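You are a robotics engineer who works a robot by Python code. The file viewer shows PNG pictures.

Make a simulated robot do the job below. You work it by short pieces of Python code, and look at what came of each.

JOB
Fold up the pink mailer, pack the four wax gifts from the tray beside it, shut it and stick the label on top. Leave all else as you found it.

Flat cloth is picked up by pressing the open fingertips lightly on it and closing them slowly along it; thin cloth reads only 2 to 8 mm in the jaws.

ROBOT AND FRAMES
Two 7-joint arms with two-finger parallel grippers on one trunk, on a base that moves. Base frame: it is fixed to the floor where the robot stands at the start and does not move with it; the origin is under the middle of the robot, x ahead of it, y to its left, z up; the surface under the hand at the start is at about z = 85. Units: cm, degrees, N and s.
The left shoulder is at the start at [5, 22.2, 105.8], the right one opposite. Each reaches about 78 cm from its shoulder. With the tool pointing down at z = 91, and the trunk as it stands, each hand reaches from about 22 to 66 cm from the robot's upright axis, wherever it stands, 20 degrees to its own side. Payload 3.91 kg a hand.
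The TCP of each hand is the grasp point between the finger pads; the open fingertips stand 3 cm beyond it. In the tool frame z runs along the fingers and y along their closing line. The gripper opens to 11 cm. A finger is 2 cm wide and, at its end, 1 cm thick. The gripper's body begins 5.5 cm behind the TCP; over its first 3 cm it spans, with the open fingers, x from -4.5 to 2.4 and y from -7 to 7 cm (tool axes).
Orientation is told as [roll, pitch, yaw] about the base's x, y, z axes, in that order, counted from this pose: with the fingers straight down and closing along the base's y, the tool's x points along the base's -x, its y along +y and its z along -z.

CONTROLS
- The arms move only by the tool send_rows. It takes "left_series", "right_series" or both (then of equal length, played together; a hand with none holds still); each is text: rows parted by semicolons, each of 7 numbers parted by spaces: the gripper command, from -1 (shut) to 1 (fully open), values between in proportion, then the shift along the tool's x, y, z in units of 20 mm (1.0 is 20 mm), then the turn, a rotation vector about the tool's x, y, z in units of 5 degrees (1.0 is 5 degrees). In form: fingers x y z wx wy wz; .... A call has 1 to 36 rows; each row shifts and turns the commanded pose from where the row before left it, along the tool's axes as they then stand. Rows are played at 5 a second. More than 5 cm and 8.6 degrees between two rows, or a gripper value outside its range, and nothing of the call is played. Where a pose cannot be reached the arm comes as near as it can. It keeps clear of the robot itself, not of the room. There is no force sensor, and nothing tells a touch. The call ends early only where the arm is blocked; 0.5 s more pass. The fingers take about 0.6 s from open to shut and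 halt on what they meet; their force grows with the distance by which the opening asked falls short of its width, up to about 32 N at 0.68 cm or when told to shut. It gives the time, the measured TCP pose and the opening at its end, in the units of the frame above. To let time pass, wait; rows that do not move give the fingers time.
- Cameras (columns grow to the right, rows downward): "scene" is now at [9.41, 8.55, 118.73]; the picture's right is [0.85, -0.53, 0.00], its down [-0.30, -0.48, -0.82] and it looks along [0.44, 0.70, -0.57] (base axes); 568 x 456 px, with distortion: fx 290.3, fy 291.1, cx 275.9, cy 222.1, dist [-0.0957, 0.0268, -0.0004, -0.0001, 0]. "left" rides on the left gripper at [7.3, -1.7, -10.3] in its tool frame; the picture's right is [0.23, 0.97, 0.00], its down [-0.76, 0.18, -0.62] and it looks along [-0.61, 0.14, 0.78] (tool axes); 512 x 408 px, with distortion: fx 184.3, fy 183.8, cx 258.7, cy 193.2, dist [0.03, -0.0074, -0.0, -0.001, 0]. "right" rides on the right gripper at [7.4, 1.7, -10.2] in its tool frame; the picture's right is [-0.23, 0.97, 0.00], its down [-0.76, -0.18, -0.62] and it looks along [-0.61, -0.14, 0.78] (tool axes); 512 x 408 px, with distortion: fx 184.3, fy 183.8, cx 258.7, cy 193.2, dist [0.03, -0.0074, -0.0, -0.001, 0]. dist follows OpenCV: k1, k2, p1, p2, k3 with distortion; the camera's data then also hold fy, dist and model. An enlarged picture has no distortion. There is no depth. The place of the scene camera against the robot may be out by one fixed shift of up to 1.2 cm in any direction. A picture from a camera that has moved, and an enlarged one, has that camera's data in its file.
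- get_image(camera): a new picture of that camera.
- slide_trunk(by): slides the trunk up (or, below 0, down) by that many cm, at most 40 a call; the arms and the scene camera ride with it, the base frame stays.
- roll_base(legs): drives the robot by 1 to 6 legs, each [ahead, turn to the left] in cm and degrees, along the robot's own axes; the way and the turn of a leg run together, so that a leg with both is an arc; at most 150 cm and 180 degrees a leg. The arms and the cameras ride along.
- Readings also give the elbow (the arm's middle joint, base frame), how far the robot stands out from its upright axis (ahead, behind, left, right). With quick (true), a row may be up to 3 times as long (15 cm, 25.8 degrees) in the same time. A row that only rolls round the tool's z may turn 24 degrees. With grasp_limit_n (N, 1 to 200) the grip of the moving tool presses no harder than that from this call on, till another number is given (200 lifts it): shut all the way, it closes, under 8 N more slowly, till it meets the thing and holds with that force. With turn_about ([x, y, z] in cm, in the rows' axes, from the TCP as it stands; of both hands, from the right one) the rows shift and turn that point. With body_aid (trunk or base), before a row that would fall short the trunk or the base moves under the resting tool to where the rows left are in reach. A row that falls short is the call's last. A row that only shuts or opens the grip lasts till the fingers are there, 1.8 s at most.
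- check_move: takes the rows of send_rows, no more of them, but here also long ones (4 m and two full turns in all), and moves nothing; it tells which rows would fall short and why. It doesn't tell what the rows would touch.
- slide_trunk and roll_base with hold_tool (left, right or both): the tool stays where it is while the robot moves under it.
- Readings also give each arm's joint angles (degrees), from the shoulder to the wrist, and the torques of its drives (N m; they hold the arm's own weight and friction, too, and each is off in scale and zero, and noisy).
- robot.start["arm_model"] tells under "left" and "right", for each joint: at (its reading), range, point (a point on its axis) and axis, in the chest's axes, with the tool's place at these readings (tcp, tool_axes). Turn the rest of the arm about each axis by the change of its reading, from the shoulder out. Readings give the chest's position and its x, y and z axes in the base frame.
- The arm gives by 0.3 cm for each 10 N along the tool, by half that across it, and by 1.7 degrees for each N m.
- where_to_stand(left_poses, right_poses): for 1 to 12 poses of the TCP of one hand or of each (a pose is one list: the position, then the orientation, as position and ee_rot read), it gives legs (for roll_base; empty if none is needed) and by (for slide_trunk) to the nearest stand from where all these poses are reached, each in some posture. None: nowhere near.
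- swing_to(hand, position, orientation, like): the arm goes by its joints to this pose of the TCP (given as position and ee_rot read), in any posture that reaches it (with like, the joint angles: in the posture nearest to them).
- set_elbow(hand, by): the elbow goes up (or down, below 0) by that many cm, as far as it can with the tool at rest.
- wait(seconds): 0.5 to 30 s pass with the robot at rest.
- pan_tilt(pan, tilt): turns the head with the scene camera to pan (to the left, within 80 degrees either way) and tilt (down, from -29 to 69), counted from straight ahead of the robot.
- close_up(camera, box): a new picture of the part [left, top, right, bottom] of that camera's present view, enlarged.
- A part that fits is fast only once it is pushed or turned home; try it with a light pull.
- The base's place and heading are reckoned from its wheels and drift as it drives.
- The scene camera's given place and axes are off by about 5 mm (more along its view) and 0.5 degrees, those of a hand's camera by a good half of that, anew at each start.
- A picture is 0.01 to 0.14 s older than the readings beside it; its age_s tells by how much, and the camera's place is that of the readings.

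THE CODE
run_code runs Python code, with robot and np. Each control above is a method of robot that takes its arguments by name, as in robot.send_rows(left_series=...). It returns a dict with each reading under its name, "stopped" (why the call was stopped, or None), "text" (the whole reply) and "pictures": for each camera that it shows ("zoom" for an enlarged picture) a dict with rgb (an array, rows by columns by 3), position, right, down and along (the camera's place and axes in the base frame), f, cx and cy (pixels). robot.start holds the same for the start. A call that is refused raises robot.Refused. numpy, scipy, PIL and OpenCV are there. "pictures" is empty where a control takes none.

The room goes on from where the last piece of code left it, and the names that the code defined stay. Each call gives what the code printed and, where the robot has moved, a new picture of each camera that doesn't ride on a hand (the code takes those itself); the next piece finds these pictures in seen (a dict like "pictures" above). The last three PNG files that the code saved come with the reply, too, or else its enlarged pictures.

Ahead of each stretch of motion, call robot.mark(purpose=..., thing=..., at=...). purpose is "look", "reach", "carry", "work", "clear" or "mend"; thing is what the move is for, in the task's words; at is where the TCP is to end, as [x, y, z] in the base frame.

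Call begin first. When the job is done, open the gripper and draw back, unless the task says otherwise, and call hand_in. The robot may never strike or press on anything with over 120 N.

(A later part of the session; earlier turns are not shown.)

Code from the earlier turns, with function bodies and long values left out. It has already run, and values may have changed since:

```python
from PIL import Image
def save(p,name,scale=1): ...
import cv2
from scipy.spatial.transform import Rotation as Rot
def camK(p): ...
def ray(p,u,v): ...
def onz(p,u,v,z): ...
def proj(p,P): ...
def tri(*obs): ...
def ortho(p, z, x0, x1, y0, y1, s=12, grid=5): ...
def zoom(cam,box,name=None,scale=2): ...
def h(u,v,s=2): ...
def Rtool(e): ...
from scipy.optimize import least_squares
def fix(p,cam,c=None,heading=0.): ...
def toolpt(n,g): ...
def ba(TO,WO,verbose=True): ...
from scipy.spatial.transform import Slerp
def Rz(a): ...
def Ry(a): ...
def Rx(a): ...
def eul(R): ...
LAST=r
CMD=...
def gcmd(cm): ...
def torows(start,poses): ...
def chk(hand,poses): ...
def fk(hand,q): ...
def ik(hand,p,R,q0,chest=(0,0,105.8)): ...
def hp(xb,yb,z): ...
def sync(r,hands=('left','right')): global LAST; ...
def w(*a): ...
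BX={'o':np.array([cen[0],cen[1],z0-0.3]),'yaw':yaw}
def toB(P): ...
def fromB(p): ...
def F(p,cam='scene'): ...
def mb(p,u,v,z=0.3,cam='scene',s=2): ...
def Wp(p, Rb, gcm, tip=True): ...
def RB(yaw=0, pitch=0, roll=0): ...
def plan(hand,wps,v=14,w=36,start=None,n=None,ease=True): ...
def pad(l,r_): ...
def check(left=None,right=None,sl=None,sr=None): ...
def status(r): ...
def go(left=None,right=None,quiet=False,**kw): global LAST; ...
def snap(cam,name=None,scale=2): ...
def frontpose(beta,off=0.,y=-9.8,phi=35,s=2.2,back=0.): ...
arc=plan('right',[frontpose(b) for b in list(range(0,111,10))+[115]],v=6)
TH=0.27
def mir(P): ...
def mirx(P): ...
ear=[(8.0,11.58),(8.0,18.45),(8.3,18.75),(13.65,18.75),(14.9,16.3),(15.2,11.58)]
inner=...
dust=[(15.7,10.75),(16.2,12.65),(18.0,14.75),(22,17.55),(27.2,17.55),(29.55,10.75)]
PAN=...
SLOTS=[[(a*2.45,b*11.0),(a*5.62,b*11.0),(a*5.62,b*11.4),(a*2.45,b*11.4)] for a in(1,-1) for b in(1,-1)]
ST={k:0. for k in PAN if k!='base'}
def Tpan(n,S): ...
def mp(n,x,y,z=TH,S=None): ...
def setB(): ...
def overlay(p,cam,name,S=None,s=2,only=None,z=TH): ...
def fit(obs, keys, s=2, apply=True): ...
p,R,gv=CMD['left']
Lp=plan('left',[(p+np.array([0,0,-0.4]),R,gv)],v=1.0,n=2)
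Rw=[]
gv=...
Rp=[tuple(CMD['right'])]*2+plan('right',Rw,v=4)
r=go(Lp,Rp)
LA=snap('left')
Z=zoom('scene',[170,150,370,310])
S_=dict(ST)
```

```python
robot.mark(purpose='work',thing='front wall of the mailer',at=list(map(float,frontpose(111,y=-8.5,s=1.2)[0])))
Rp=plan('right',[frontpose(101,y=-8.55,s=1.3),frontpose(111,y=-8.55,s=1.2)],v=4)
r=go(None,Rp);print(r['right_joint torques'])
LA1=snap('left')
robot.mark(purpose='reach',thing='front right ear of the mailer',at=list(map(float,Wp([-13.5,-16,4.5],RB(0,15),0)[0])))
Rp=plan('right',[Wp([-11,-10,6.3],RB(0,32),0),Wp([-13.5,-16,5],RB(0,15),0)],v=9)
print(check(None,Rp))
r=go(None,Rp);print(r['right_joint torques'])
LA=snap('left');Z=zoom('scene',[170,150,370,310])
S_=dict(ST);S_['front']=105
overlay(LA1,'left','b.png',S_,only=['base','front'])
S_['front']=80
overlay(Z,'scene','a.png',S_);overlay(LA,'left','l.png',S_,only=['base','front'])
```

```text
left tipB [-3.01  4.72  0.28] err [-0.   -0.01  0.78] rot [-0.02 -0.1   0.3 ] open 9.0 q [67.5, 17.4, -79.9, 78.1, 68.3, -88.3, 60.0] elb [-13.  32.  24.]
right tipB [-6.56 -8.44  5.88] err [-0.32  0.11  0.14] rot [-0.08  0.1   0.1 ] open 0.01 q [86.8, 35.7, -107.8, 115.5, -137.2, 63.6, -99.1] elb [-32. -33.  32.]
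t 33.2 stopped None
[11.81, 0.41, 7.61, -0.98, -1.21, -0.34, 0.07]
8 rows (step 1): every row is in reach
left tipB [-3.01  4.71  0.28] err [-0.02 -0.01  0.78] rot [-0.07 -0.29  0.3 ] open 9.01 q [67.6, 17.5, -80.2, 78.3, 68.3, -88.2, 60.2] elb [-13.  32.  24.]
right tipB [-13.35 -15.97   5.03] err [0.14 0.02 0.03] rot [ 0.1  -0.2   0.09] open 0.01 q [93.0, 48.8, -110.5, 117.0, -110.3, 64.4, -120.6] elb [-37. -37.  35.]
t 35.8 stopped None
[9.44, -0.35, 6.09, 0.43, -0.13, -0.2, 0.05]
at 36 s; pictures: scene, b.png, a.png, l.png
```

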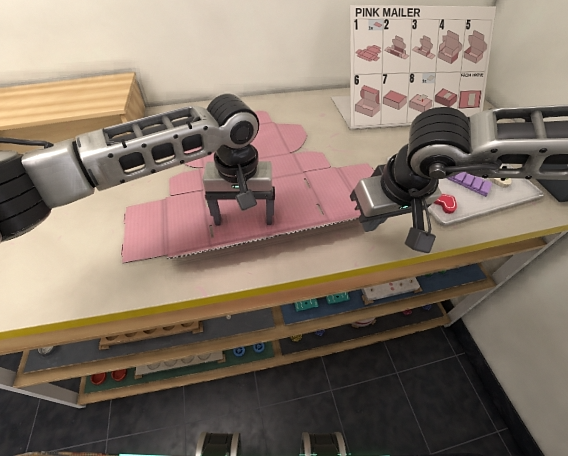

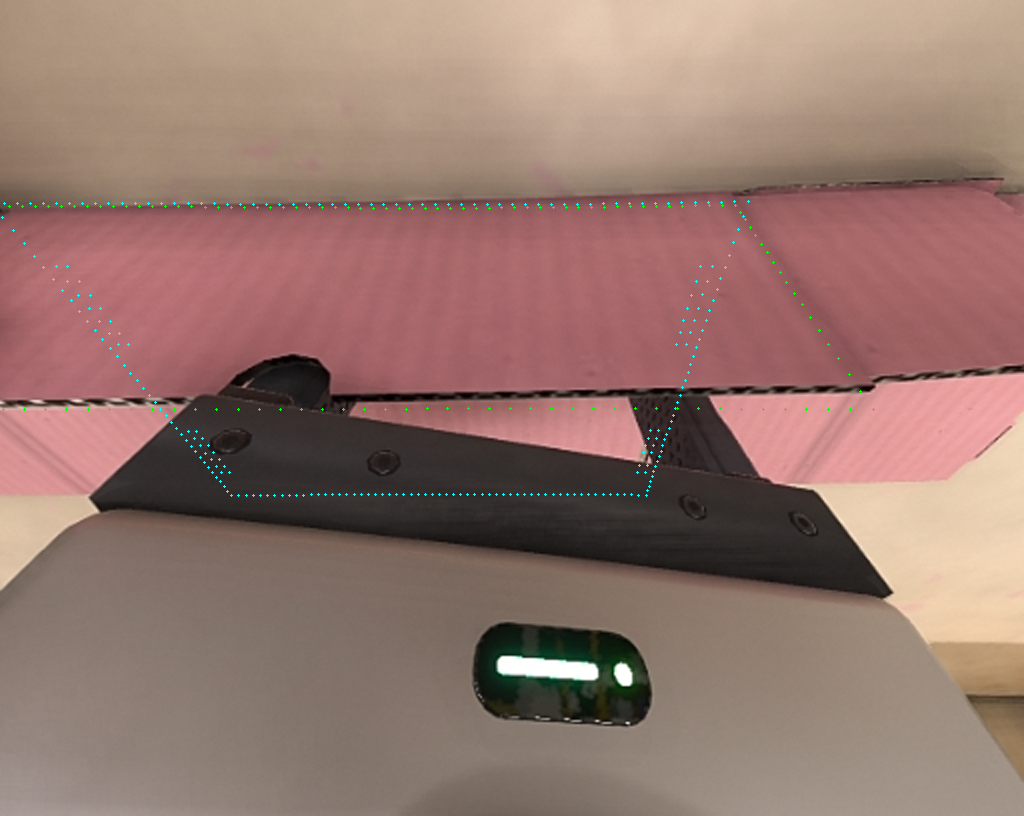

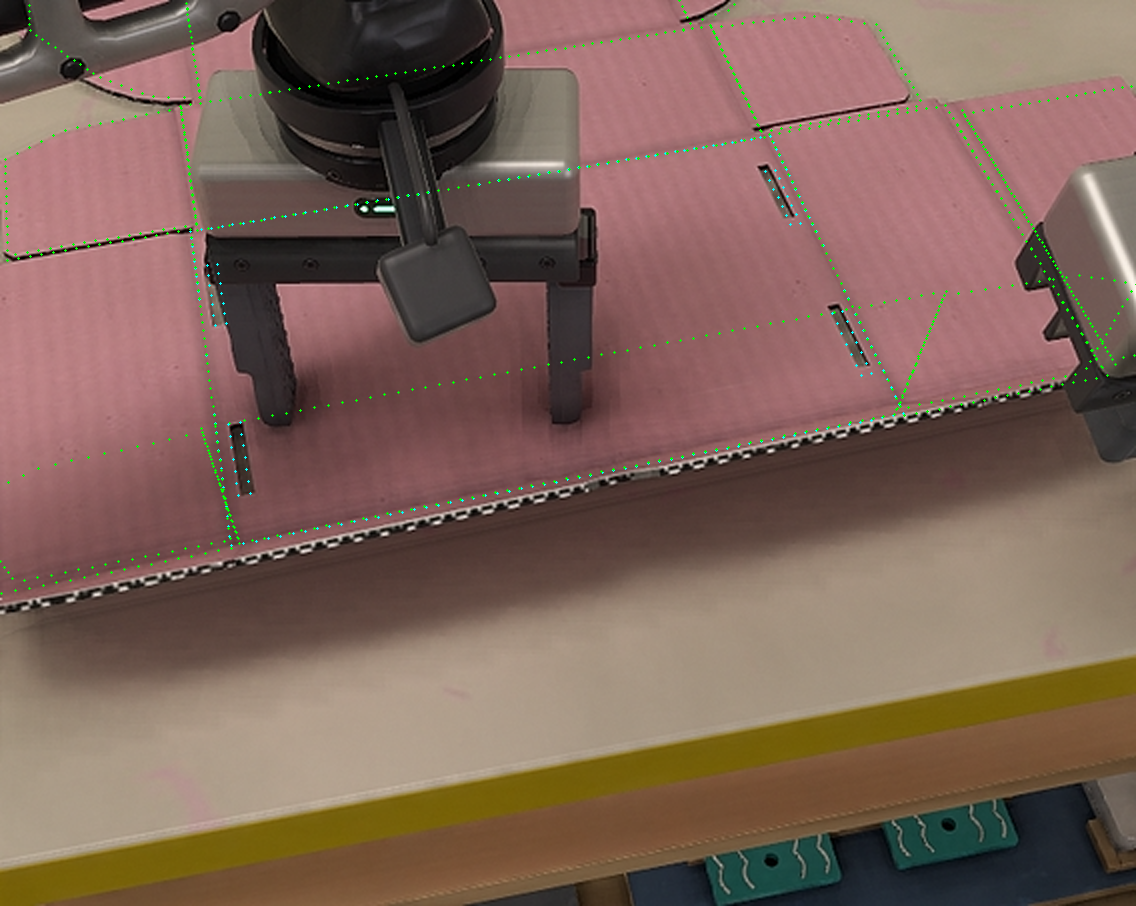

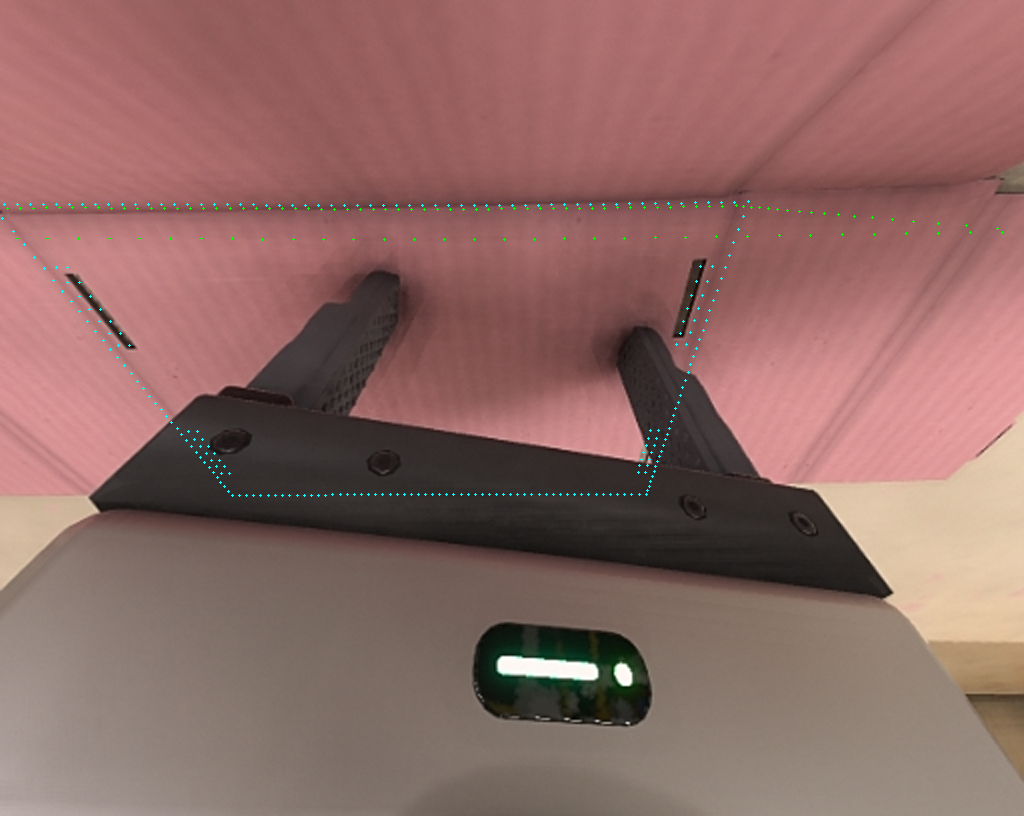

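```python
fit([(Z,'scene',(238,495),'base',(-5.62,11.4)),(Z,'scene',(242,422),'base',(-2.45,11.0)),(Z,'scene',(794,215),'base',(2.45,-11.4)),(Z,'scene',(758,166),'base',(5.62,-11.0)),(Z,'scene',(869,364),'base',(-5.62,-11.4)),(Z,'scene',(940,99),'oR',(7.75,-19.65)),(Z,'scene',(7,157),'eBL',(13.65,18.75)),
 (Z,'scene',(230,561),'front',(-15.42,-11,TH/2),(-15.42,11,TH/2)),(Z,'scene',(800,439),'front',(-15.42,-11,TH/2),(-15.42,11,TH/2))],['x','y','yaw','front'])
setB();status(LAST)
RA=snap('right');overlay(RA,'right','r.png',only=['base','front','eFR'])
zz=zoom('right',[170,90,350,240],'a.png')
```

```text
fit {'x': 41.76, 'y': 62.66, 'yaw': 25.28, 'front': 50.59} max res 0.18
left tipB [-3.21  4.76  0.28] err [-0.02 -0.01  0.78] rot [-0.07 -0.29  0.3 ] open 9.01 q [67.6, 17.5, -80.2, 78.3, 68.3, -88.2, 60.2] elb [-13.  32.  24.]
right tipB [-13.78 -15.81   5.03] err [0.14 0.02 0.03] rot [ 0.09 -0.2   0.09] open 0.01 q [93.0, 48.8, -110.5, 117.0, -110.3, 64.4, -120.6] elb [-38. -37.  35.]
t 35.8 stopped None
at 36 s; pictures: r.png, a.png
```

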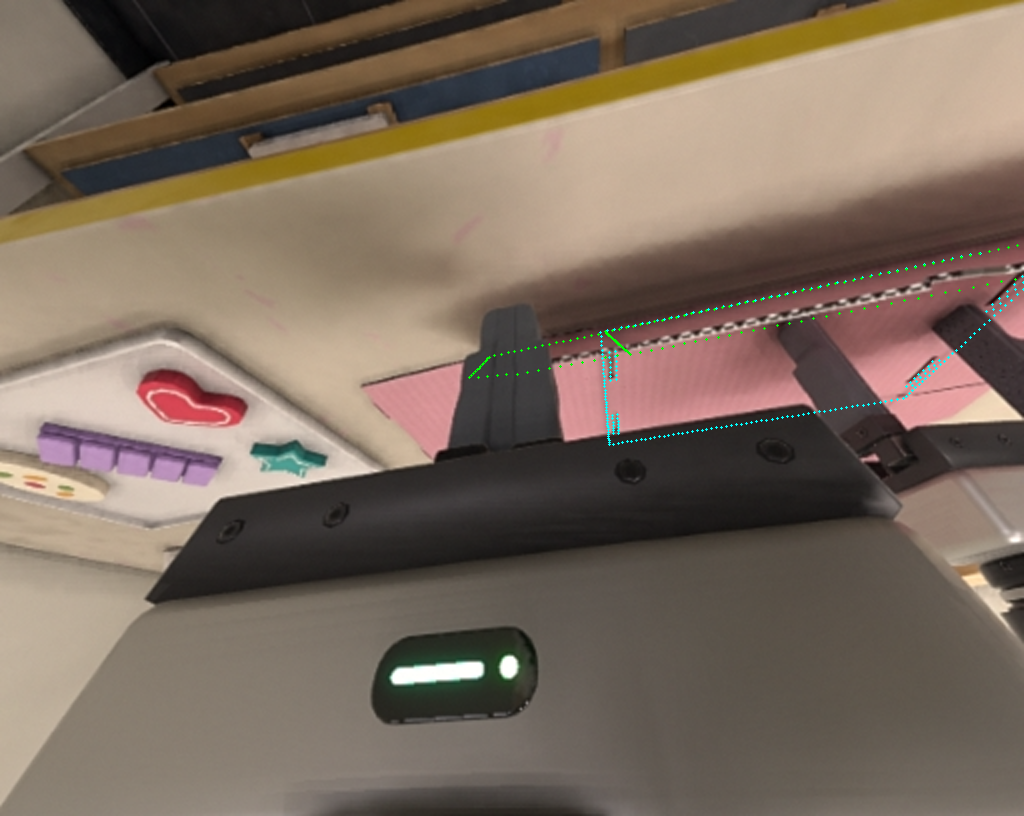

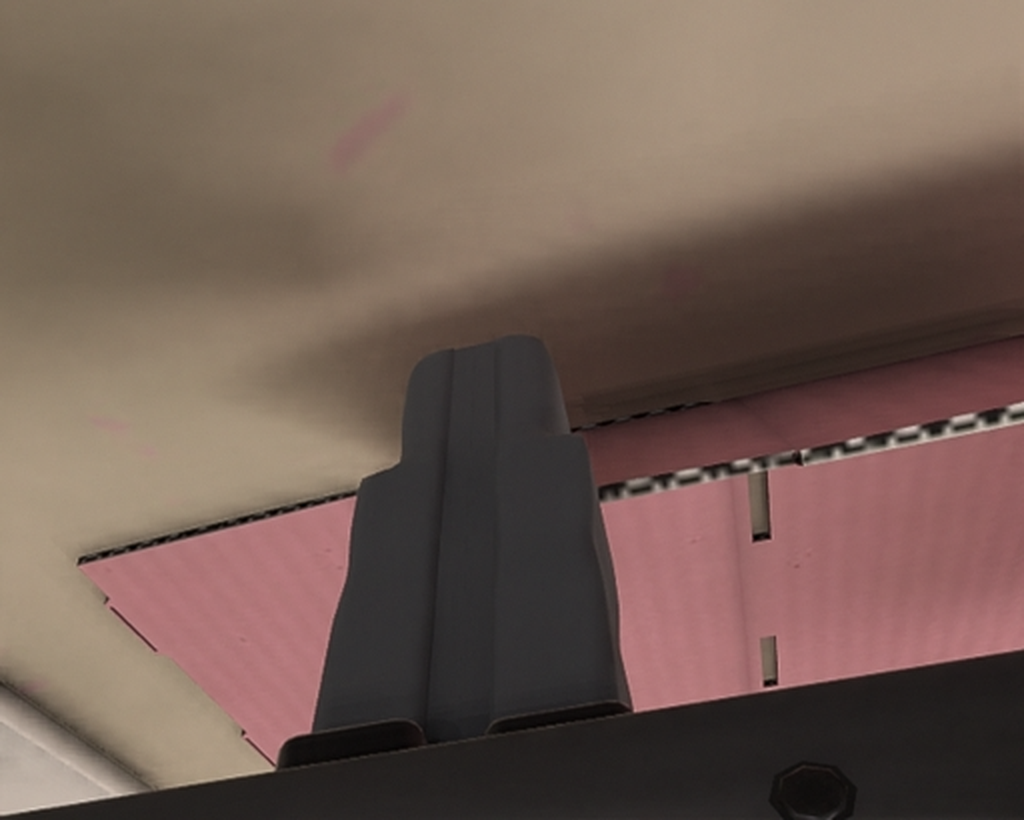

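```python
ST['front']=50.
def frameT(x,y,yaw): return (np.array([x,y,85.05]),yaw)
def WpF(fr,p,Rb,gcm):
    R=Rz(fr[1])@Rb;P=fr[0]+Rz(fr[1])@np.array(p,float)
    return (P-3*R[:,2],R,gcmd(gcm))
def pinchF(fr,beta,gcm,y=-4,rad=3.8,gam=0,side=1,back=0,lift=0):
    # tool z toward the crease; side=+1: camera on the right (-y)
    R0=RB(yaw=90*side,roll=gam)
    R=Ry(beta-90)@R0
    d=Ry(beta-90)@np.array([0,0,1.])
    p=np.array([-7.65,y,0.135+lift])+rad*d-back*R[:,2]
    return WpF(fr,p,R,gcm)
fr0=frameT(ST['x'],ST['y'],ST['yaw'])
tgt=np.array([-9.86,51.38])+45.8*np.array([np.cos(np.radians(10.3)),np.sin(np.radians(10.3))]);print(tgt)
fr1=frameT(tgt[0],tgt[1],24)
def frmix(a,b,f): return (a[0]+(b[0]-a[0])*f,a[1]+(b[1]-a[1])*f)
def qpath(hand,poses,q0=None):
    q=np.array(LAST[hand+'_joint angles'] if q0 is None else q0,float);out=[]
    ch=np.array(LAST['chest position']);A=np.array(LAST['chest axes']).T
    for P,R,gv in poses:
        q,e=ik(hand,A.T@(P-ch),A.T@R,q,chest=np.zeros(3));out.append(np.r_[q,e])
    return np.array(out)
Lp=plan('left',[Wp([-3,6,10],RB(-12),6),WpF(fr1,[10,24,12],RB(0,0,-35),0),WpF(fr1,[16,25,7],RB(0,0,-50),0)],v=14)
for side in (1,-1):
  for gam in (0,20,35):
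    k=dict(gam=gam,side=side)
    a=plan('right',[pinchF(fr0,50,3,back=7,**k),pinchF(fr0,50,3,**k)],w=40)
    b=plan('right',[pinchF(frmix(fr0,fr1,min(1,(be-50)/60)),be,0,**k) for be in range(60,141,10)],start=a[-1],w=35)
    print(side,gam,check(Lp,a+b)[:330])
    print(qpath('right',(a+b)[::4]+[b[-1]])[[len(a)//4,-1]].round(0))
```

```text
[35.2  59.57]
1 0 30 rows (step 1): right hand would fall short: row 21, 22, 23, 24, 25, 26, 27, 28, 29, 30 (row 21: joint 3, 7 at its end (1 is at the shoulder); short by 0.2 cm and 7.0 degrees; no clear posture reaches the last pose from here; it does with the base 10.0 cm ahead and 0.0 to the left and the trunk moved by -15.0; it does with the
[[  98.   22. -128.  120. -145.   60. -161.    0.]
 [  62.   12.  -69.   76.  -86.  115. -172.   16.]]
1 20 30 rows (step 1): right hand would fall short: row 20, 21, 22, 23, 24, 25, 26, 27, 28, 29, 30 (row 20: joint 3, 7 at its end (1 is at the shoulder); short by 0.2 cm and 6.0 degrees; the last pose is in reach with the trunk moved by -5.0 cm; with body_aid the robot looks for a place from which the rows are in reach)
[[  96.   37. -129.  119. -153.   33. -170.    0.]
 [  51.   14.  -50.   77.  -89.  115. -172.   15.]]
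1 35 31 rows (step 1): right hand would fall short: row 21, 22, 23, 24, 25, 26, 27, 28, 29, 30, 31 (row 21: joint 3, 5 at its end (1 is at the shoulder); short by 0.3 cm and 6.0 degrees; another posture of the arm reaches the last pose; with body_aid the robot looks for a place from which the rows are in reach)
[[  90.   44. -127.  113. -163.   10. -172.    0.]
 [  68.   -3. -147.    5. -164. -115.  -73.    5.]]
-1 0 30 rows (step 1): right hand would fall short: row 30 (row 30: joint 6 at its end (1 is at the shoulder); short by 0.4 cm and 3.0 degrees; no clear posture reaches the last pose from here; it does with the base 10.0 cm ahead and 0.0 to the left and the trunk moved by -15.0; it does with the tool turned by [21.0, -14.0, -16.0] de
[[  65.   33.  -93.  120. -152.   77.  -11.    0.]
 [  77.  -17. -147.   12.  -29.  115.  -78.    1.]]
-1 20 29 rows (step 1): every row is in reach
[[  65.   54.  -90.  130. -144.   49.  -23.    0.]
 [  74.   -9. -126.   10.  -33.  115.  -75.    0.]]
-1 35 29 rows (step 1): every row is in reach
[[  68.   60.  -95.  120. -114.   24.  -53.    0.]
 [  69.    6.  -89.   29.  -53.  108.  -63.    0.]]
at 36 s; pictures: scene
```

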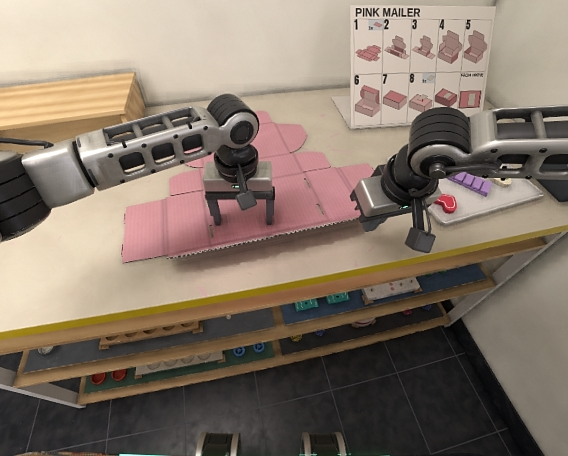

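```python
kp=dict(gam=28,side=-1,rad=4.2)
Rp=plan('right',[Wp([-16,-13.5,8.5],RB(-30,22,8),0.5),pinchF(fr0,50,3,back=6.5,**kp),pinchF(fr0,50,3,**kp)+(7,)],w=40)
b=plan('right',[pinchF(frmix(fr0,fr1,min(1,(be-50)/60)),be,0,**kp) for be in range(60,141,10)],start=Rp[-1],w=35)
Lp=plan('left',[Wp([-3,5.5,7],RB(-12),8),WpF(fr1,[8,22,12],RB(0,0,-30),0),WpF(fr1,[16,25,7],RB(0,0,-52),0)],v=14)
print(check(Lp,Rp+b))
robot.mark(purpose='reach',thing='front wall of the mailer',at=list(map(float,Rp[-1][0])))
r=go(Lp,Rp)
RA=snap('right');overlay(RA,'right','r.png',only=['base','front','eFR','eFL'])
```

```text
32 rows (step 1): every row is in reach
left tipB [ 9.02 24.62  7.04] err [-0.26 -0.02  0.04] rot [ 0.01  0.4  -0.1 ] open 0.0 q [52.8, 48.7, -48.8, 57.8, 115.9, -76.5, 6.8] elb [-18.  48.  23.]
right tipB [-10.26  -4.04   3.33] err [ 0.09 -0.04 -0.02] rot [-0.06 -0.08  0.03] open 2.97 q [64.4, 49.9, -94.3, 117.2, -138.8, 32.7, -30.2] elb [-40. -36.  26.]
t 40.5 stopped None
at 41 s; pictures: scene, r.png
```

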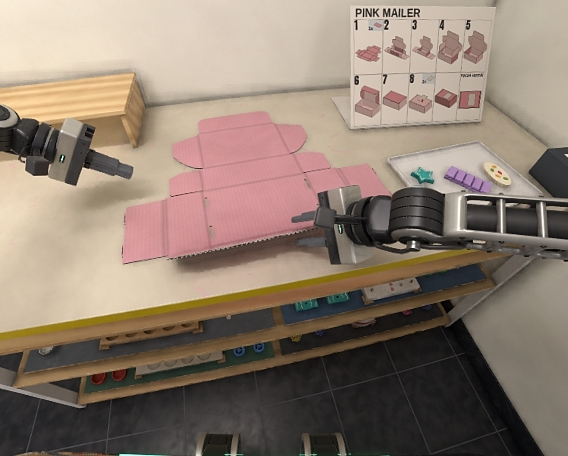

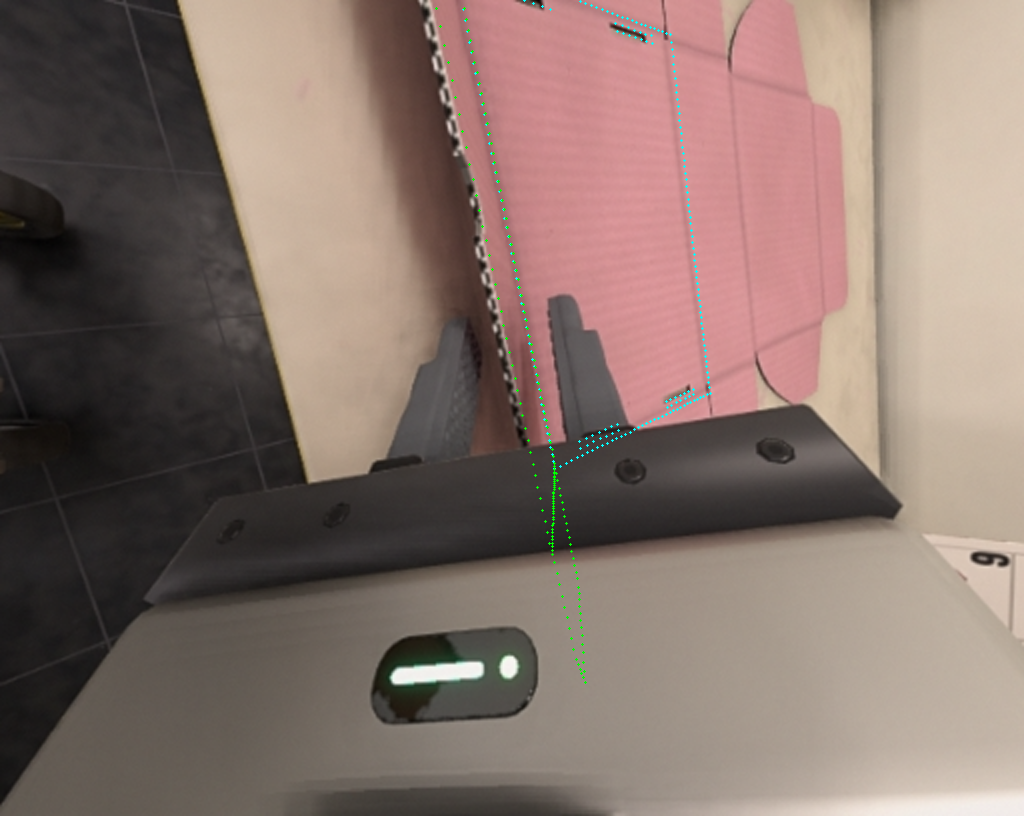

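```python
robot.mark(purpose='work',thing='front wall of the mailer',at=list(map(float,pinchF(fr1,140,0,**kp)[0])))
c=CMD['right'];cl=[(c[0],c[1],-1.)]*3
b=plan('right',[pinchF(frmix(fr0,fr1,min(1,(be-50)/60)),be,0,lift=0.12,**kp) for be in range(60,141,10)],start=cl[-1],w=35)
r=go(None,cl+b+[b[-1]]*2);print(r['right_joint torques'])
S_=dict(ST);S_.update(x=fr1[0][0],y=fr1[0][1],yaw=fr1[1],front=140)
Z=zoom('scene',[120,150,400,330]);overlay(Z,'scene','a.png',S_)
LA=snap('left');overlay(LA,'left','l.png',S_)
```

```text
left tipB [ 9.01 24.63  7.04] err [-0.27 -0.01  0.04] rot [ 0.01  0.4  -0.1 ] open 0.0 q [53.0, 48.9, -48.8, 58.1, 115.9, -76.6, 7.2] elb [-19.  48.  23.]
right tipB [-11.44  -3.69   3.06] err [0.31 0.21 0.13] rot [-0.04 -0.68 -0.14] open 0.28 q [72.4, -1.2, -97.7, 19.7, -52.0, 112.1, -67.6] elb [-24. -16.  25.]
t 44.7 stopped None
[12.12, -1.1, 2.31, 0.14, 0.44, 0.75, 0.11]
at 45 s; pictures: scene, a.png, l.png
```

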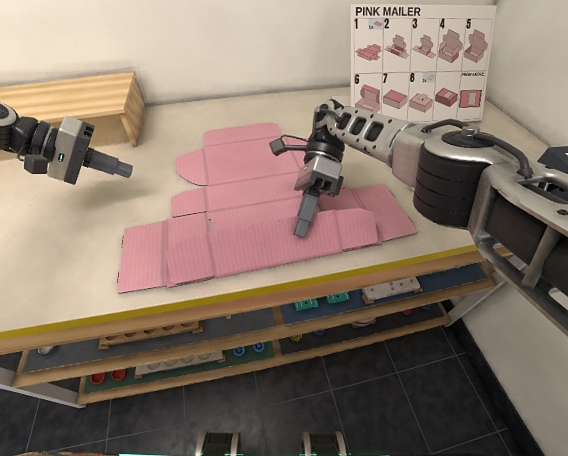

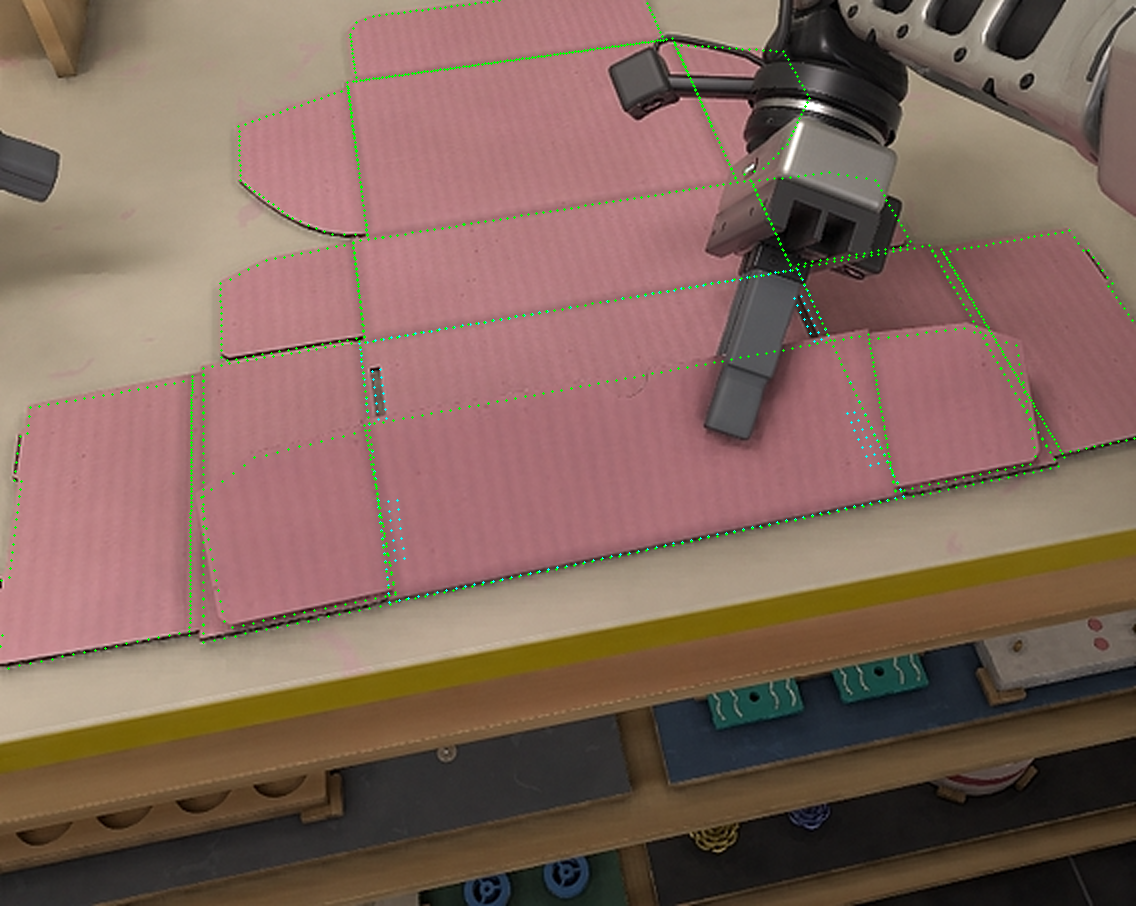

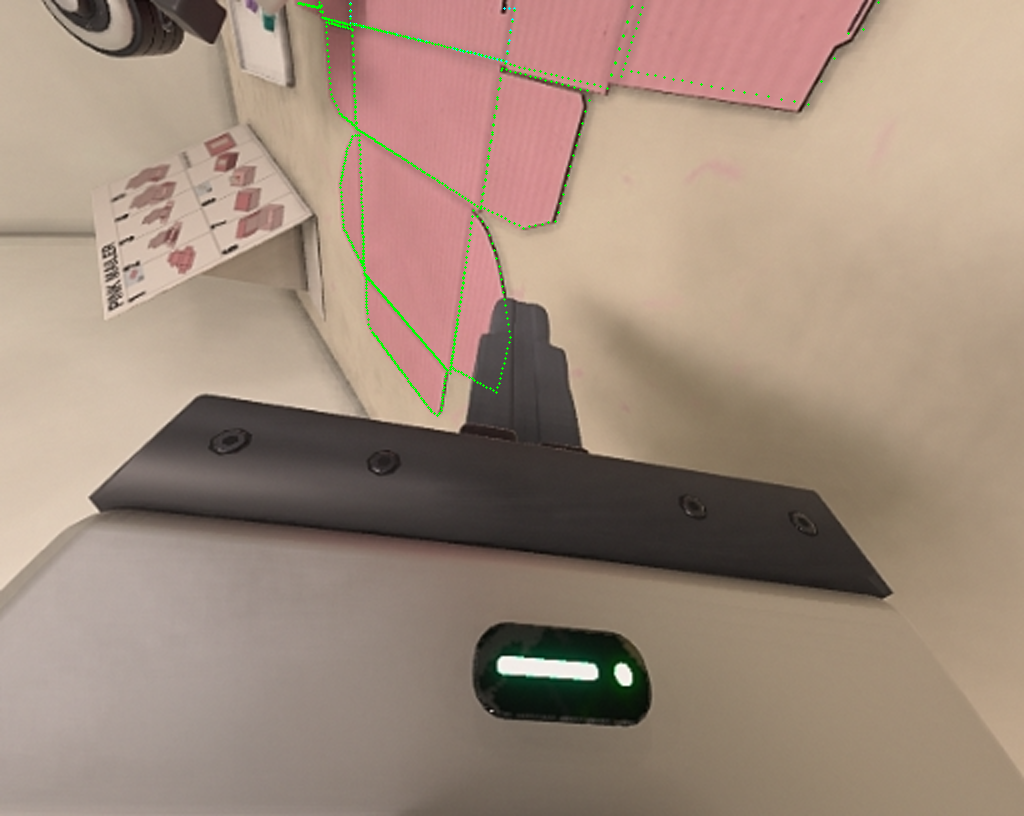

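```python
ST.update(x=fr1[0][0],y=fr1[0][1],yaw=fr1[1],front=88);setB()
robot.mark(purpose='work',thing='front wall of the mailer',at=list(map(float,pinchF(fr1,85,0,**kp)[0])))
b=plan('right',[pinchF(fr1,be,0,lift=0.12,**kp) for be in (130,120,110,100,92)]+[pinchF(fr1,85,4,lift=0.12,**kp)],w=35)
r=go(None,b+[b[-1]]*1);print(r['right_joint torques'])
Z=zoom('scene',[120,150,400,330]);overlay(Z,'scene','a.png')
RA=snap('right');overlay(RA,'right','r.png',only=['base','front','eFR','eFL'])
```

```text
left tipB [15.71 24.97  7.05] err [-0.27 -0.03  0.05] rot [ 0.   0.4 -0.1] open 0.0 q [52.7, 48.6, -48.8, 57.6, 115.9, -76.5, 6.7] elb [-12.  48.  23.]
right tipB [-7.91 -3.98  4.53] err [0.1  0.03 0.09] rot [-0.08 -0.13 -0.02] open 4.03 q [80.1, 44.0, -99.2, 110.4, -87.6, 52.5, -43.1] elb [-28. -36.  31.]
t 46.9 stopped None
[9.85, 0.81, 6.78, 1.19, 0.28, -0.44, 0.07]
at 47 s; pictures: scene, a.png, r.png
```

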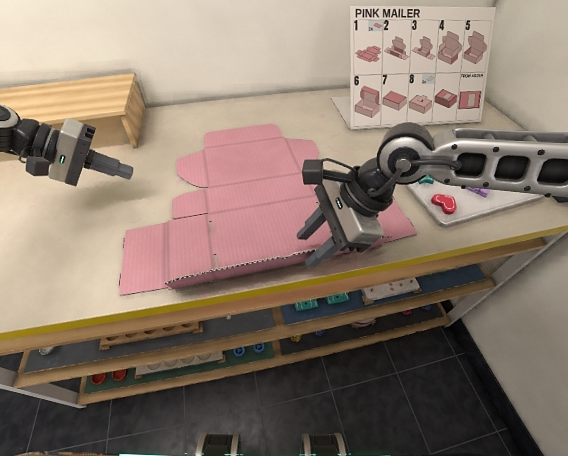

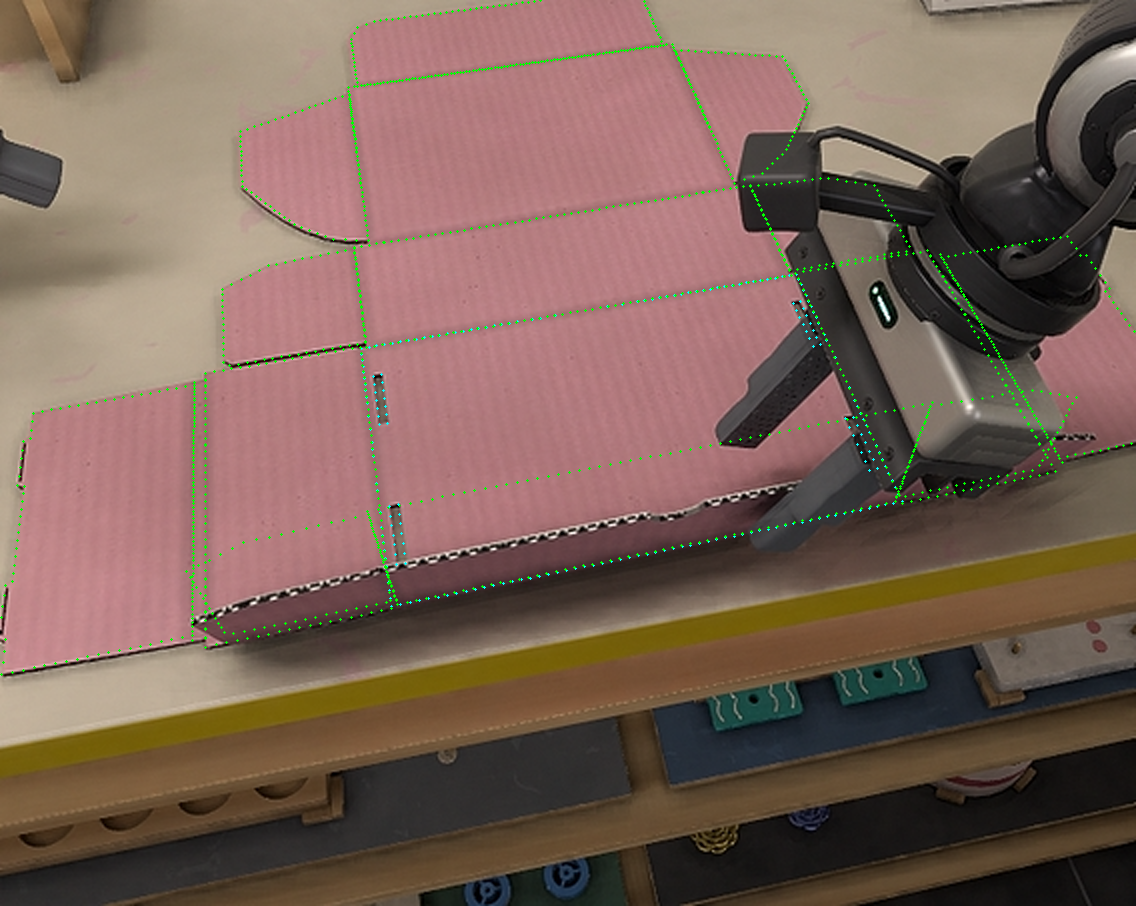

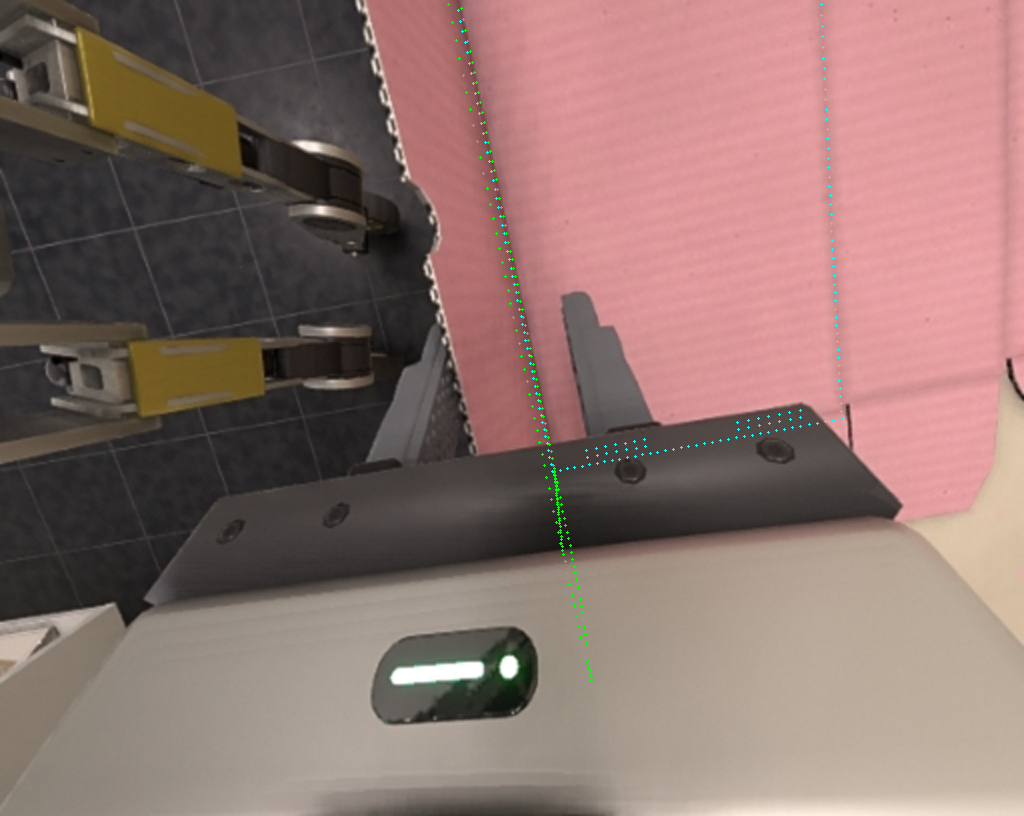

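```python
robot.mark(purpose='clear',thing='front wall of the mailer',at=list(map(float,CMD['right'][0])))
c=CMD['right'];r=go(None,[(c[0],c[1],gcmd(6)),(c[0],c[1],gcmd(8)),(c[0],c[1],gcmd(8))])
Z=zoom('scene',[120,150,400,330]);save(Z,'a.png',2)
RA=snap('right','r.png')
```

```text
left tipB [15.71 24.98  7.03] err [-0.27 -0.02  0.03] rot [ 0.   0.4 -0.1] open 0.0 q [52.7, 48.7, -48.8, 57.7, 115.9, -76.4, 6.7] elb [-12.  48.  23.]
right tipB [-7.86 -3.98  4.5 ] err [0.16 0.02 0.06] rot [-0.08 -0.04  0.03] open 8.06 q [80.0, 43.9, -99.1, 110.1, -87.3, 52.7, -43.5] elb [-28. -36.  30.]
t 48.2 stopped None
at 48 s; pictures: scene, a.png, r.png
```

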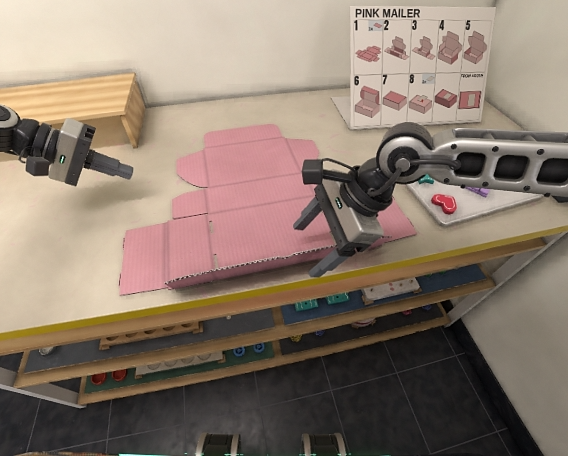

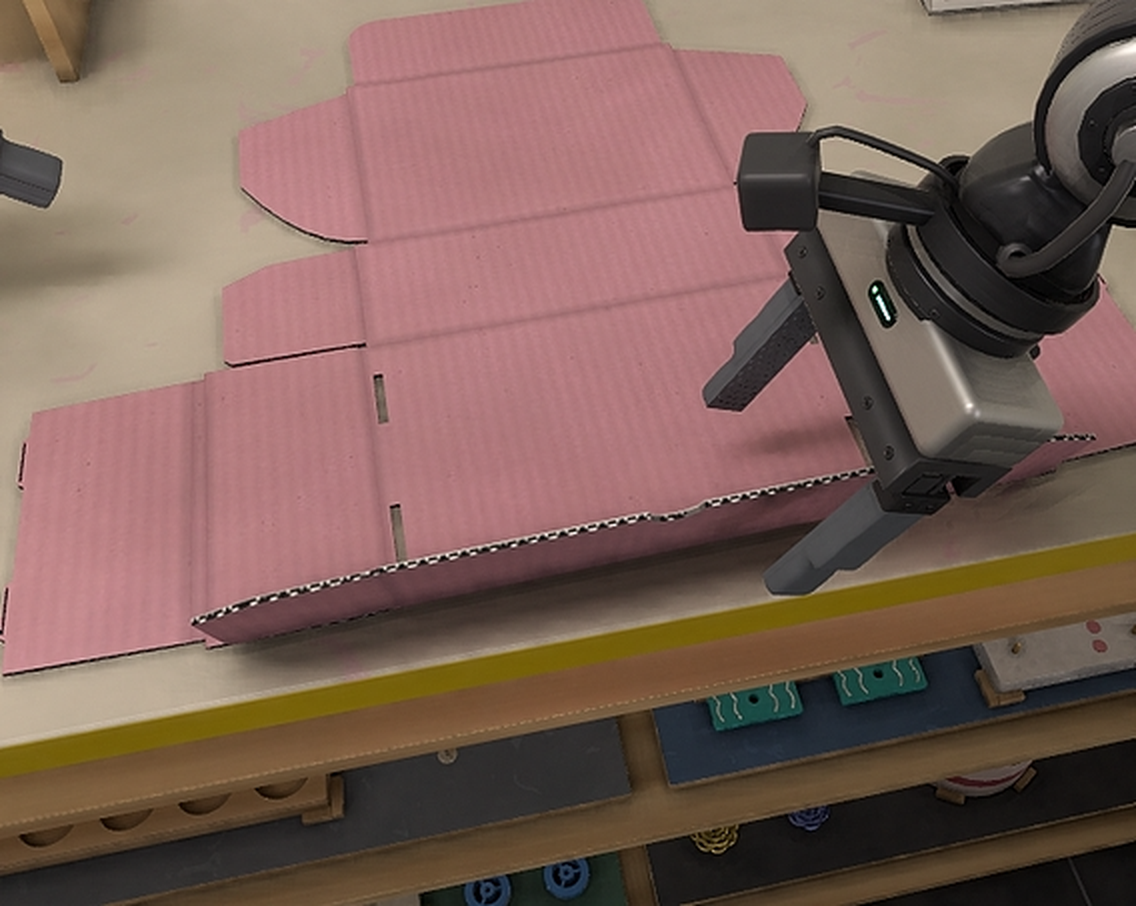

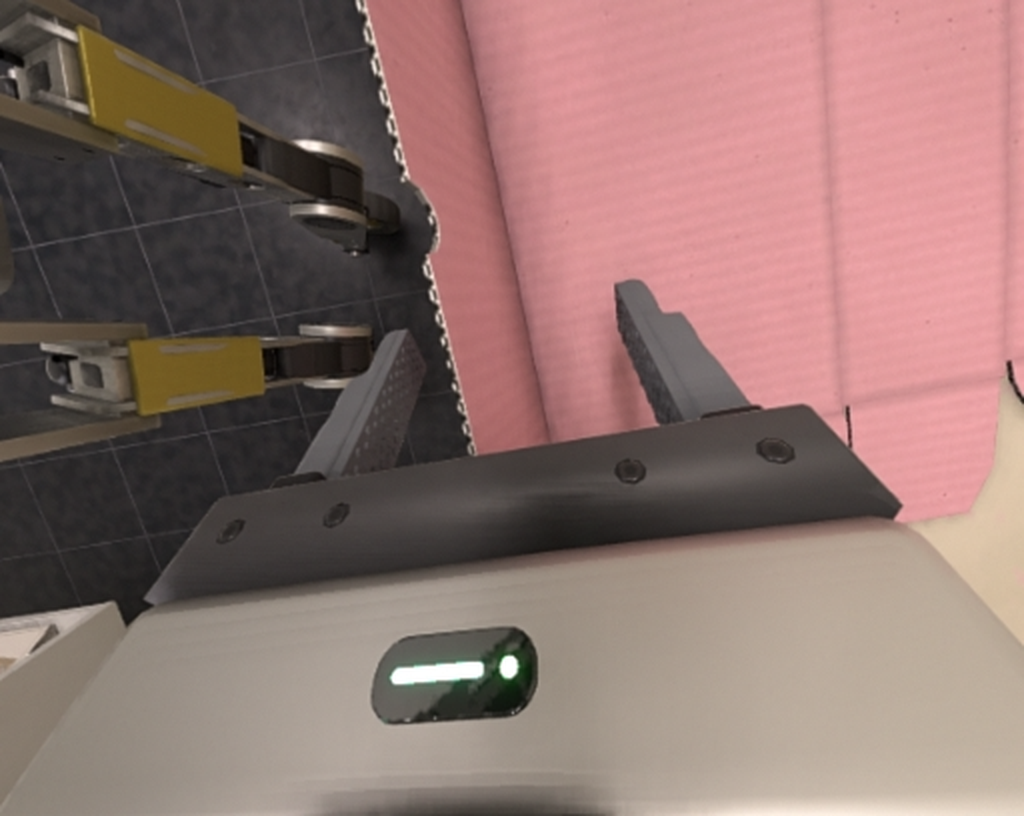

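```python
ST['front']=71.
def liftF(fr,beta,h_,roll,gcm):
    P,R,gv=pinchF(fr,beta,gcm,**kp)
    A=Rz(fr[1])@Rx(roll)@Rz(fr[1]).T;c=fr[0]+Rz(fr[1])@np.array([-7.65,-4,0])
    return (c+A@(P-c)+np.array([0,0,h_]),A@R,gv)
a=plan('right',[pinchF(fr1,71,2,**kp)],w=25)
a+= [pinchF(fr1,71,0,**kp)]*2
b=plan('right',[liftF(fr1,62,3,7,0),liftF(fr1,53,6,16,0)],start=a[-1],v=7,w=18)
print(check(None,a+b))
# dry test of later poses
def rodL(p,tau,lam): 
    return Wp(p,Rz(-lam)@RB(0,0,-(90-tau)),0)
Lp=plan('left',[rodL([16.8,17,7],25,0),rodL([16.8,9,3.5],22,0),rodL([14.5,9,6],15,0),rodL([8.7,9,10],20,15),rodL([3.5,9,6.3],40,15),rodL([1.5,9,2],55,0)])
print(check(Lp,None));print(qpath('left',Lp[::3]).round(0))
for dx in (0,2):
  Rp=plan('right',[Wp([-3.5+dx,0,11],RB(0,15),9),Wp([-4+dx,2,0],RB(0,20),9),Wp([-4+dx,2,0.6],RB(0,40),9),Wp([-10+dx,1,8.5],RB(0,40),4),Wp([-11+dx,-10,9.5],RB(0,35,20),2),Wp([-10+dx,-22,10],RB(0,20,25),2)])
  print(check(None,Rp)[:300]);print(qpath('right',Rp[::4]).round(0))
```

```text
14 rows (step 1): every row is in reach
17 rows (step 1): every row is in reach
[[ 52.  47. -48.  56. 117. -76.   6.   0.]
 [ 51.  36. -45.  51. 121. -71.   1.   0.]
 [ 50.  27. -45.  44. 122. -67.  -4.   0.]
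 [ 47.  36. -46.  65. 124. -73.   5.   0.]
 [ 48.  43. -54.  86. 108. -66.  22.   0.]
 [ 46.  45. -59. 101.  82. -61.  53.   0.]]
34 rows (step 1): every row is in reach
[[  81.   43.  -99.  110.  -87.   54.  -46.    0.]
 [  89.   35.  -98.  108.  -86.   66.  -64.    0.]
 [  94.   27. -100.  106.  -91.   71.  -81.    0.]
 [  98.   21. -103.  108.  -98.   73.  -98.    0.]
 [  89.   15. -112.  106. -117.   67.  -93.    0.]
 [  81.   15. -118.  115. -154.   75.  -72.    0.]
 [  89.   21. -112.  136. -146.   86.  -69.    0.]
 [  94.   64. -117.  141. -141.   47.  -91.    0.]
 [  95.   78. -108.  121.  -85.   47. -150.    0.]]
34 rows (step 1): every row is in reach
[[  81.   43.  -99.  110.  -87.   55.  -46.    0.]
 [  89.   33.  -98.  104.  -85.   66.  -66.    0.]
 [  94.   25. -100.  102.  -90.   72.  -85.    0.]
 [  97.   19. -103.  103.  -97.   73. -102.    0.]
 [  89.   14. -111.  101. -115.   66.  -97.    0.]
 [  81.   15. -116.  112. -153.   73.  -75.    0.]
 [  89.   22. -111.  133. -145.   83.  -72.    0.]
 [  93.   62. -115.  137. -138.   46.  -93.    0.]
 [  92.   74. -105.  118.  -84.   48. -151.    0.]]
at 48 s; pictures: scene
```

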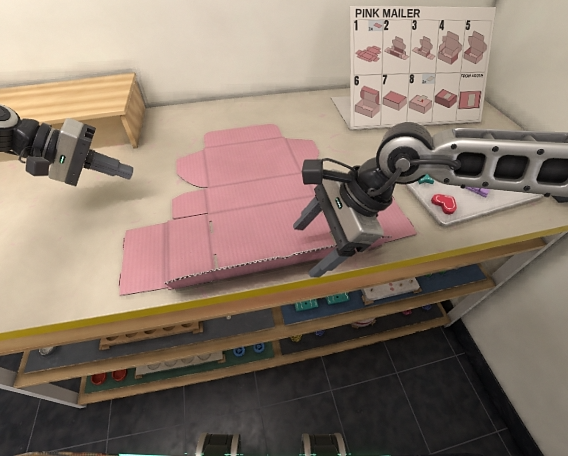

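```python
robot.mark(purpose='work',thing='pink mailer: raise it to get under the back wall',at=list(map(float,b[-1][0])))
r=go(None,a+b)
S_=dict(ST);S_.update(rx=16,z=85.05+7.1,front=71,back=-8,lid=-3)
Z=zoom('scene',[80,70,400,330]);overlay(Z,'scene','a.png',S_)
LA=snap('left');overlay(LA,'left','l.png',S_)
```

```text
left tipB [15.71 24.97  7.03] err [-0.27 -0.03  0.03] rot [ 0.   0.4 -0.1] open 0.0 q [52.7, 48.7, -48.8, 57.7, 115.9, -76.4, 6.7] elb [-12.  48.  23.]
right tipB [-10.21  -4.85   9.36] err [-0.03  0.11  0.  ] rot [ 0.05  0.04 -0.04] open 0.27 q [67.6, 67.3, -97.3, 132.1, -127.0, 19.5, -30.8] elb [-39. -40.  29.]
t 52.1 stopped None
at 52 s; pictures: scene, a.png, l.png
```

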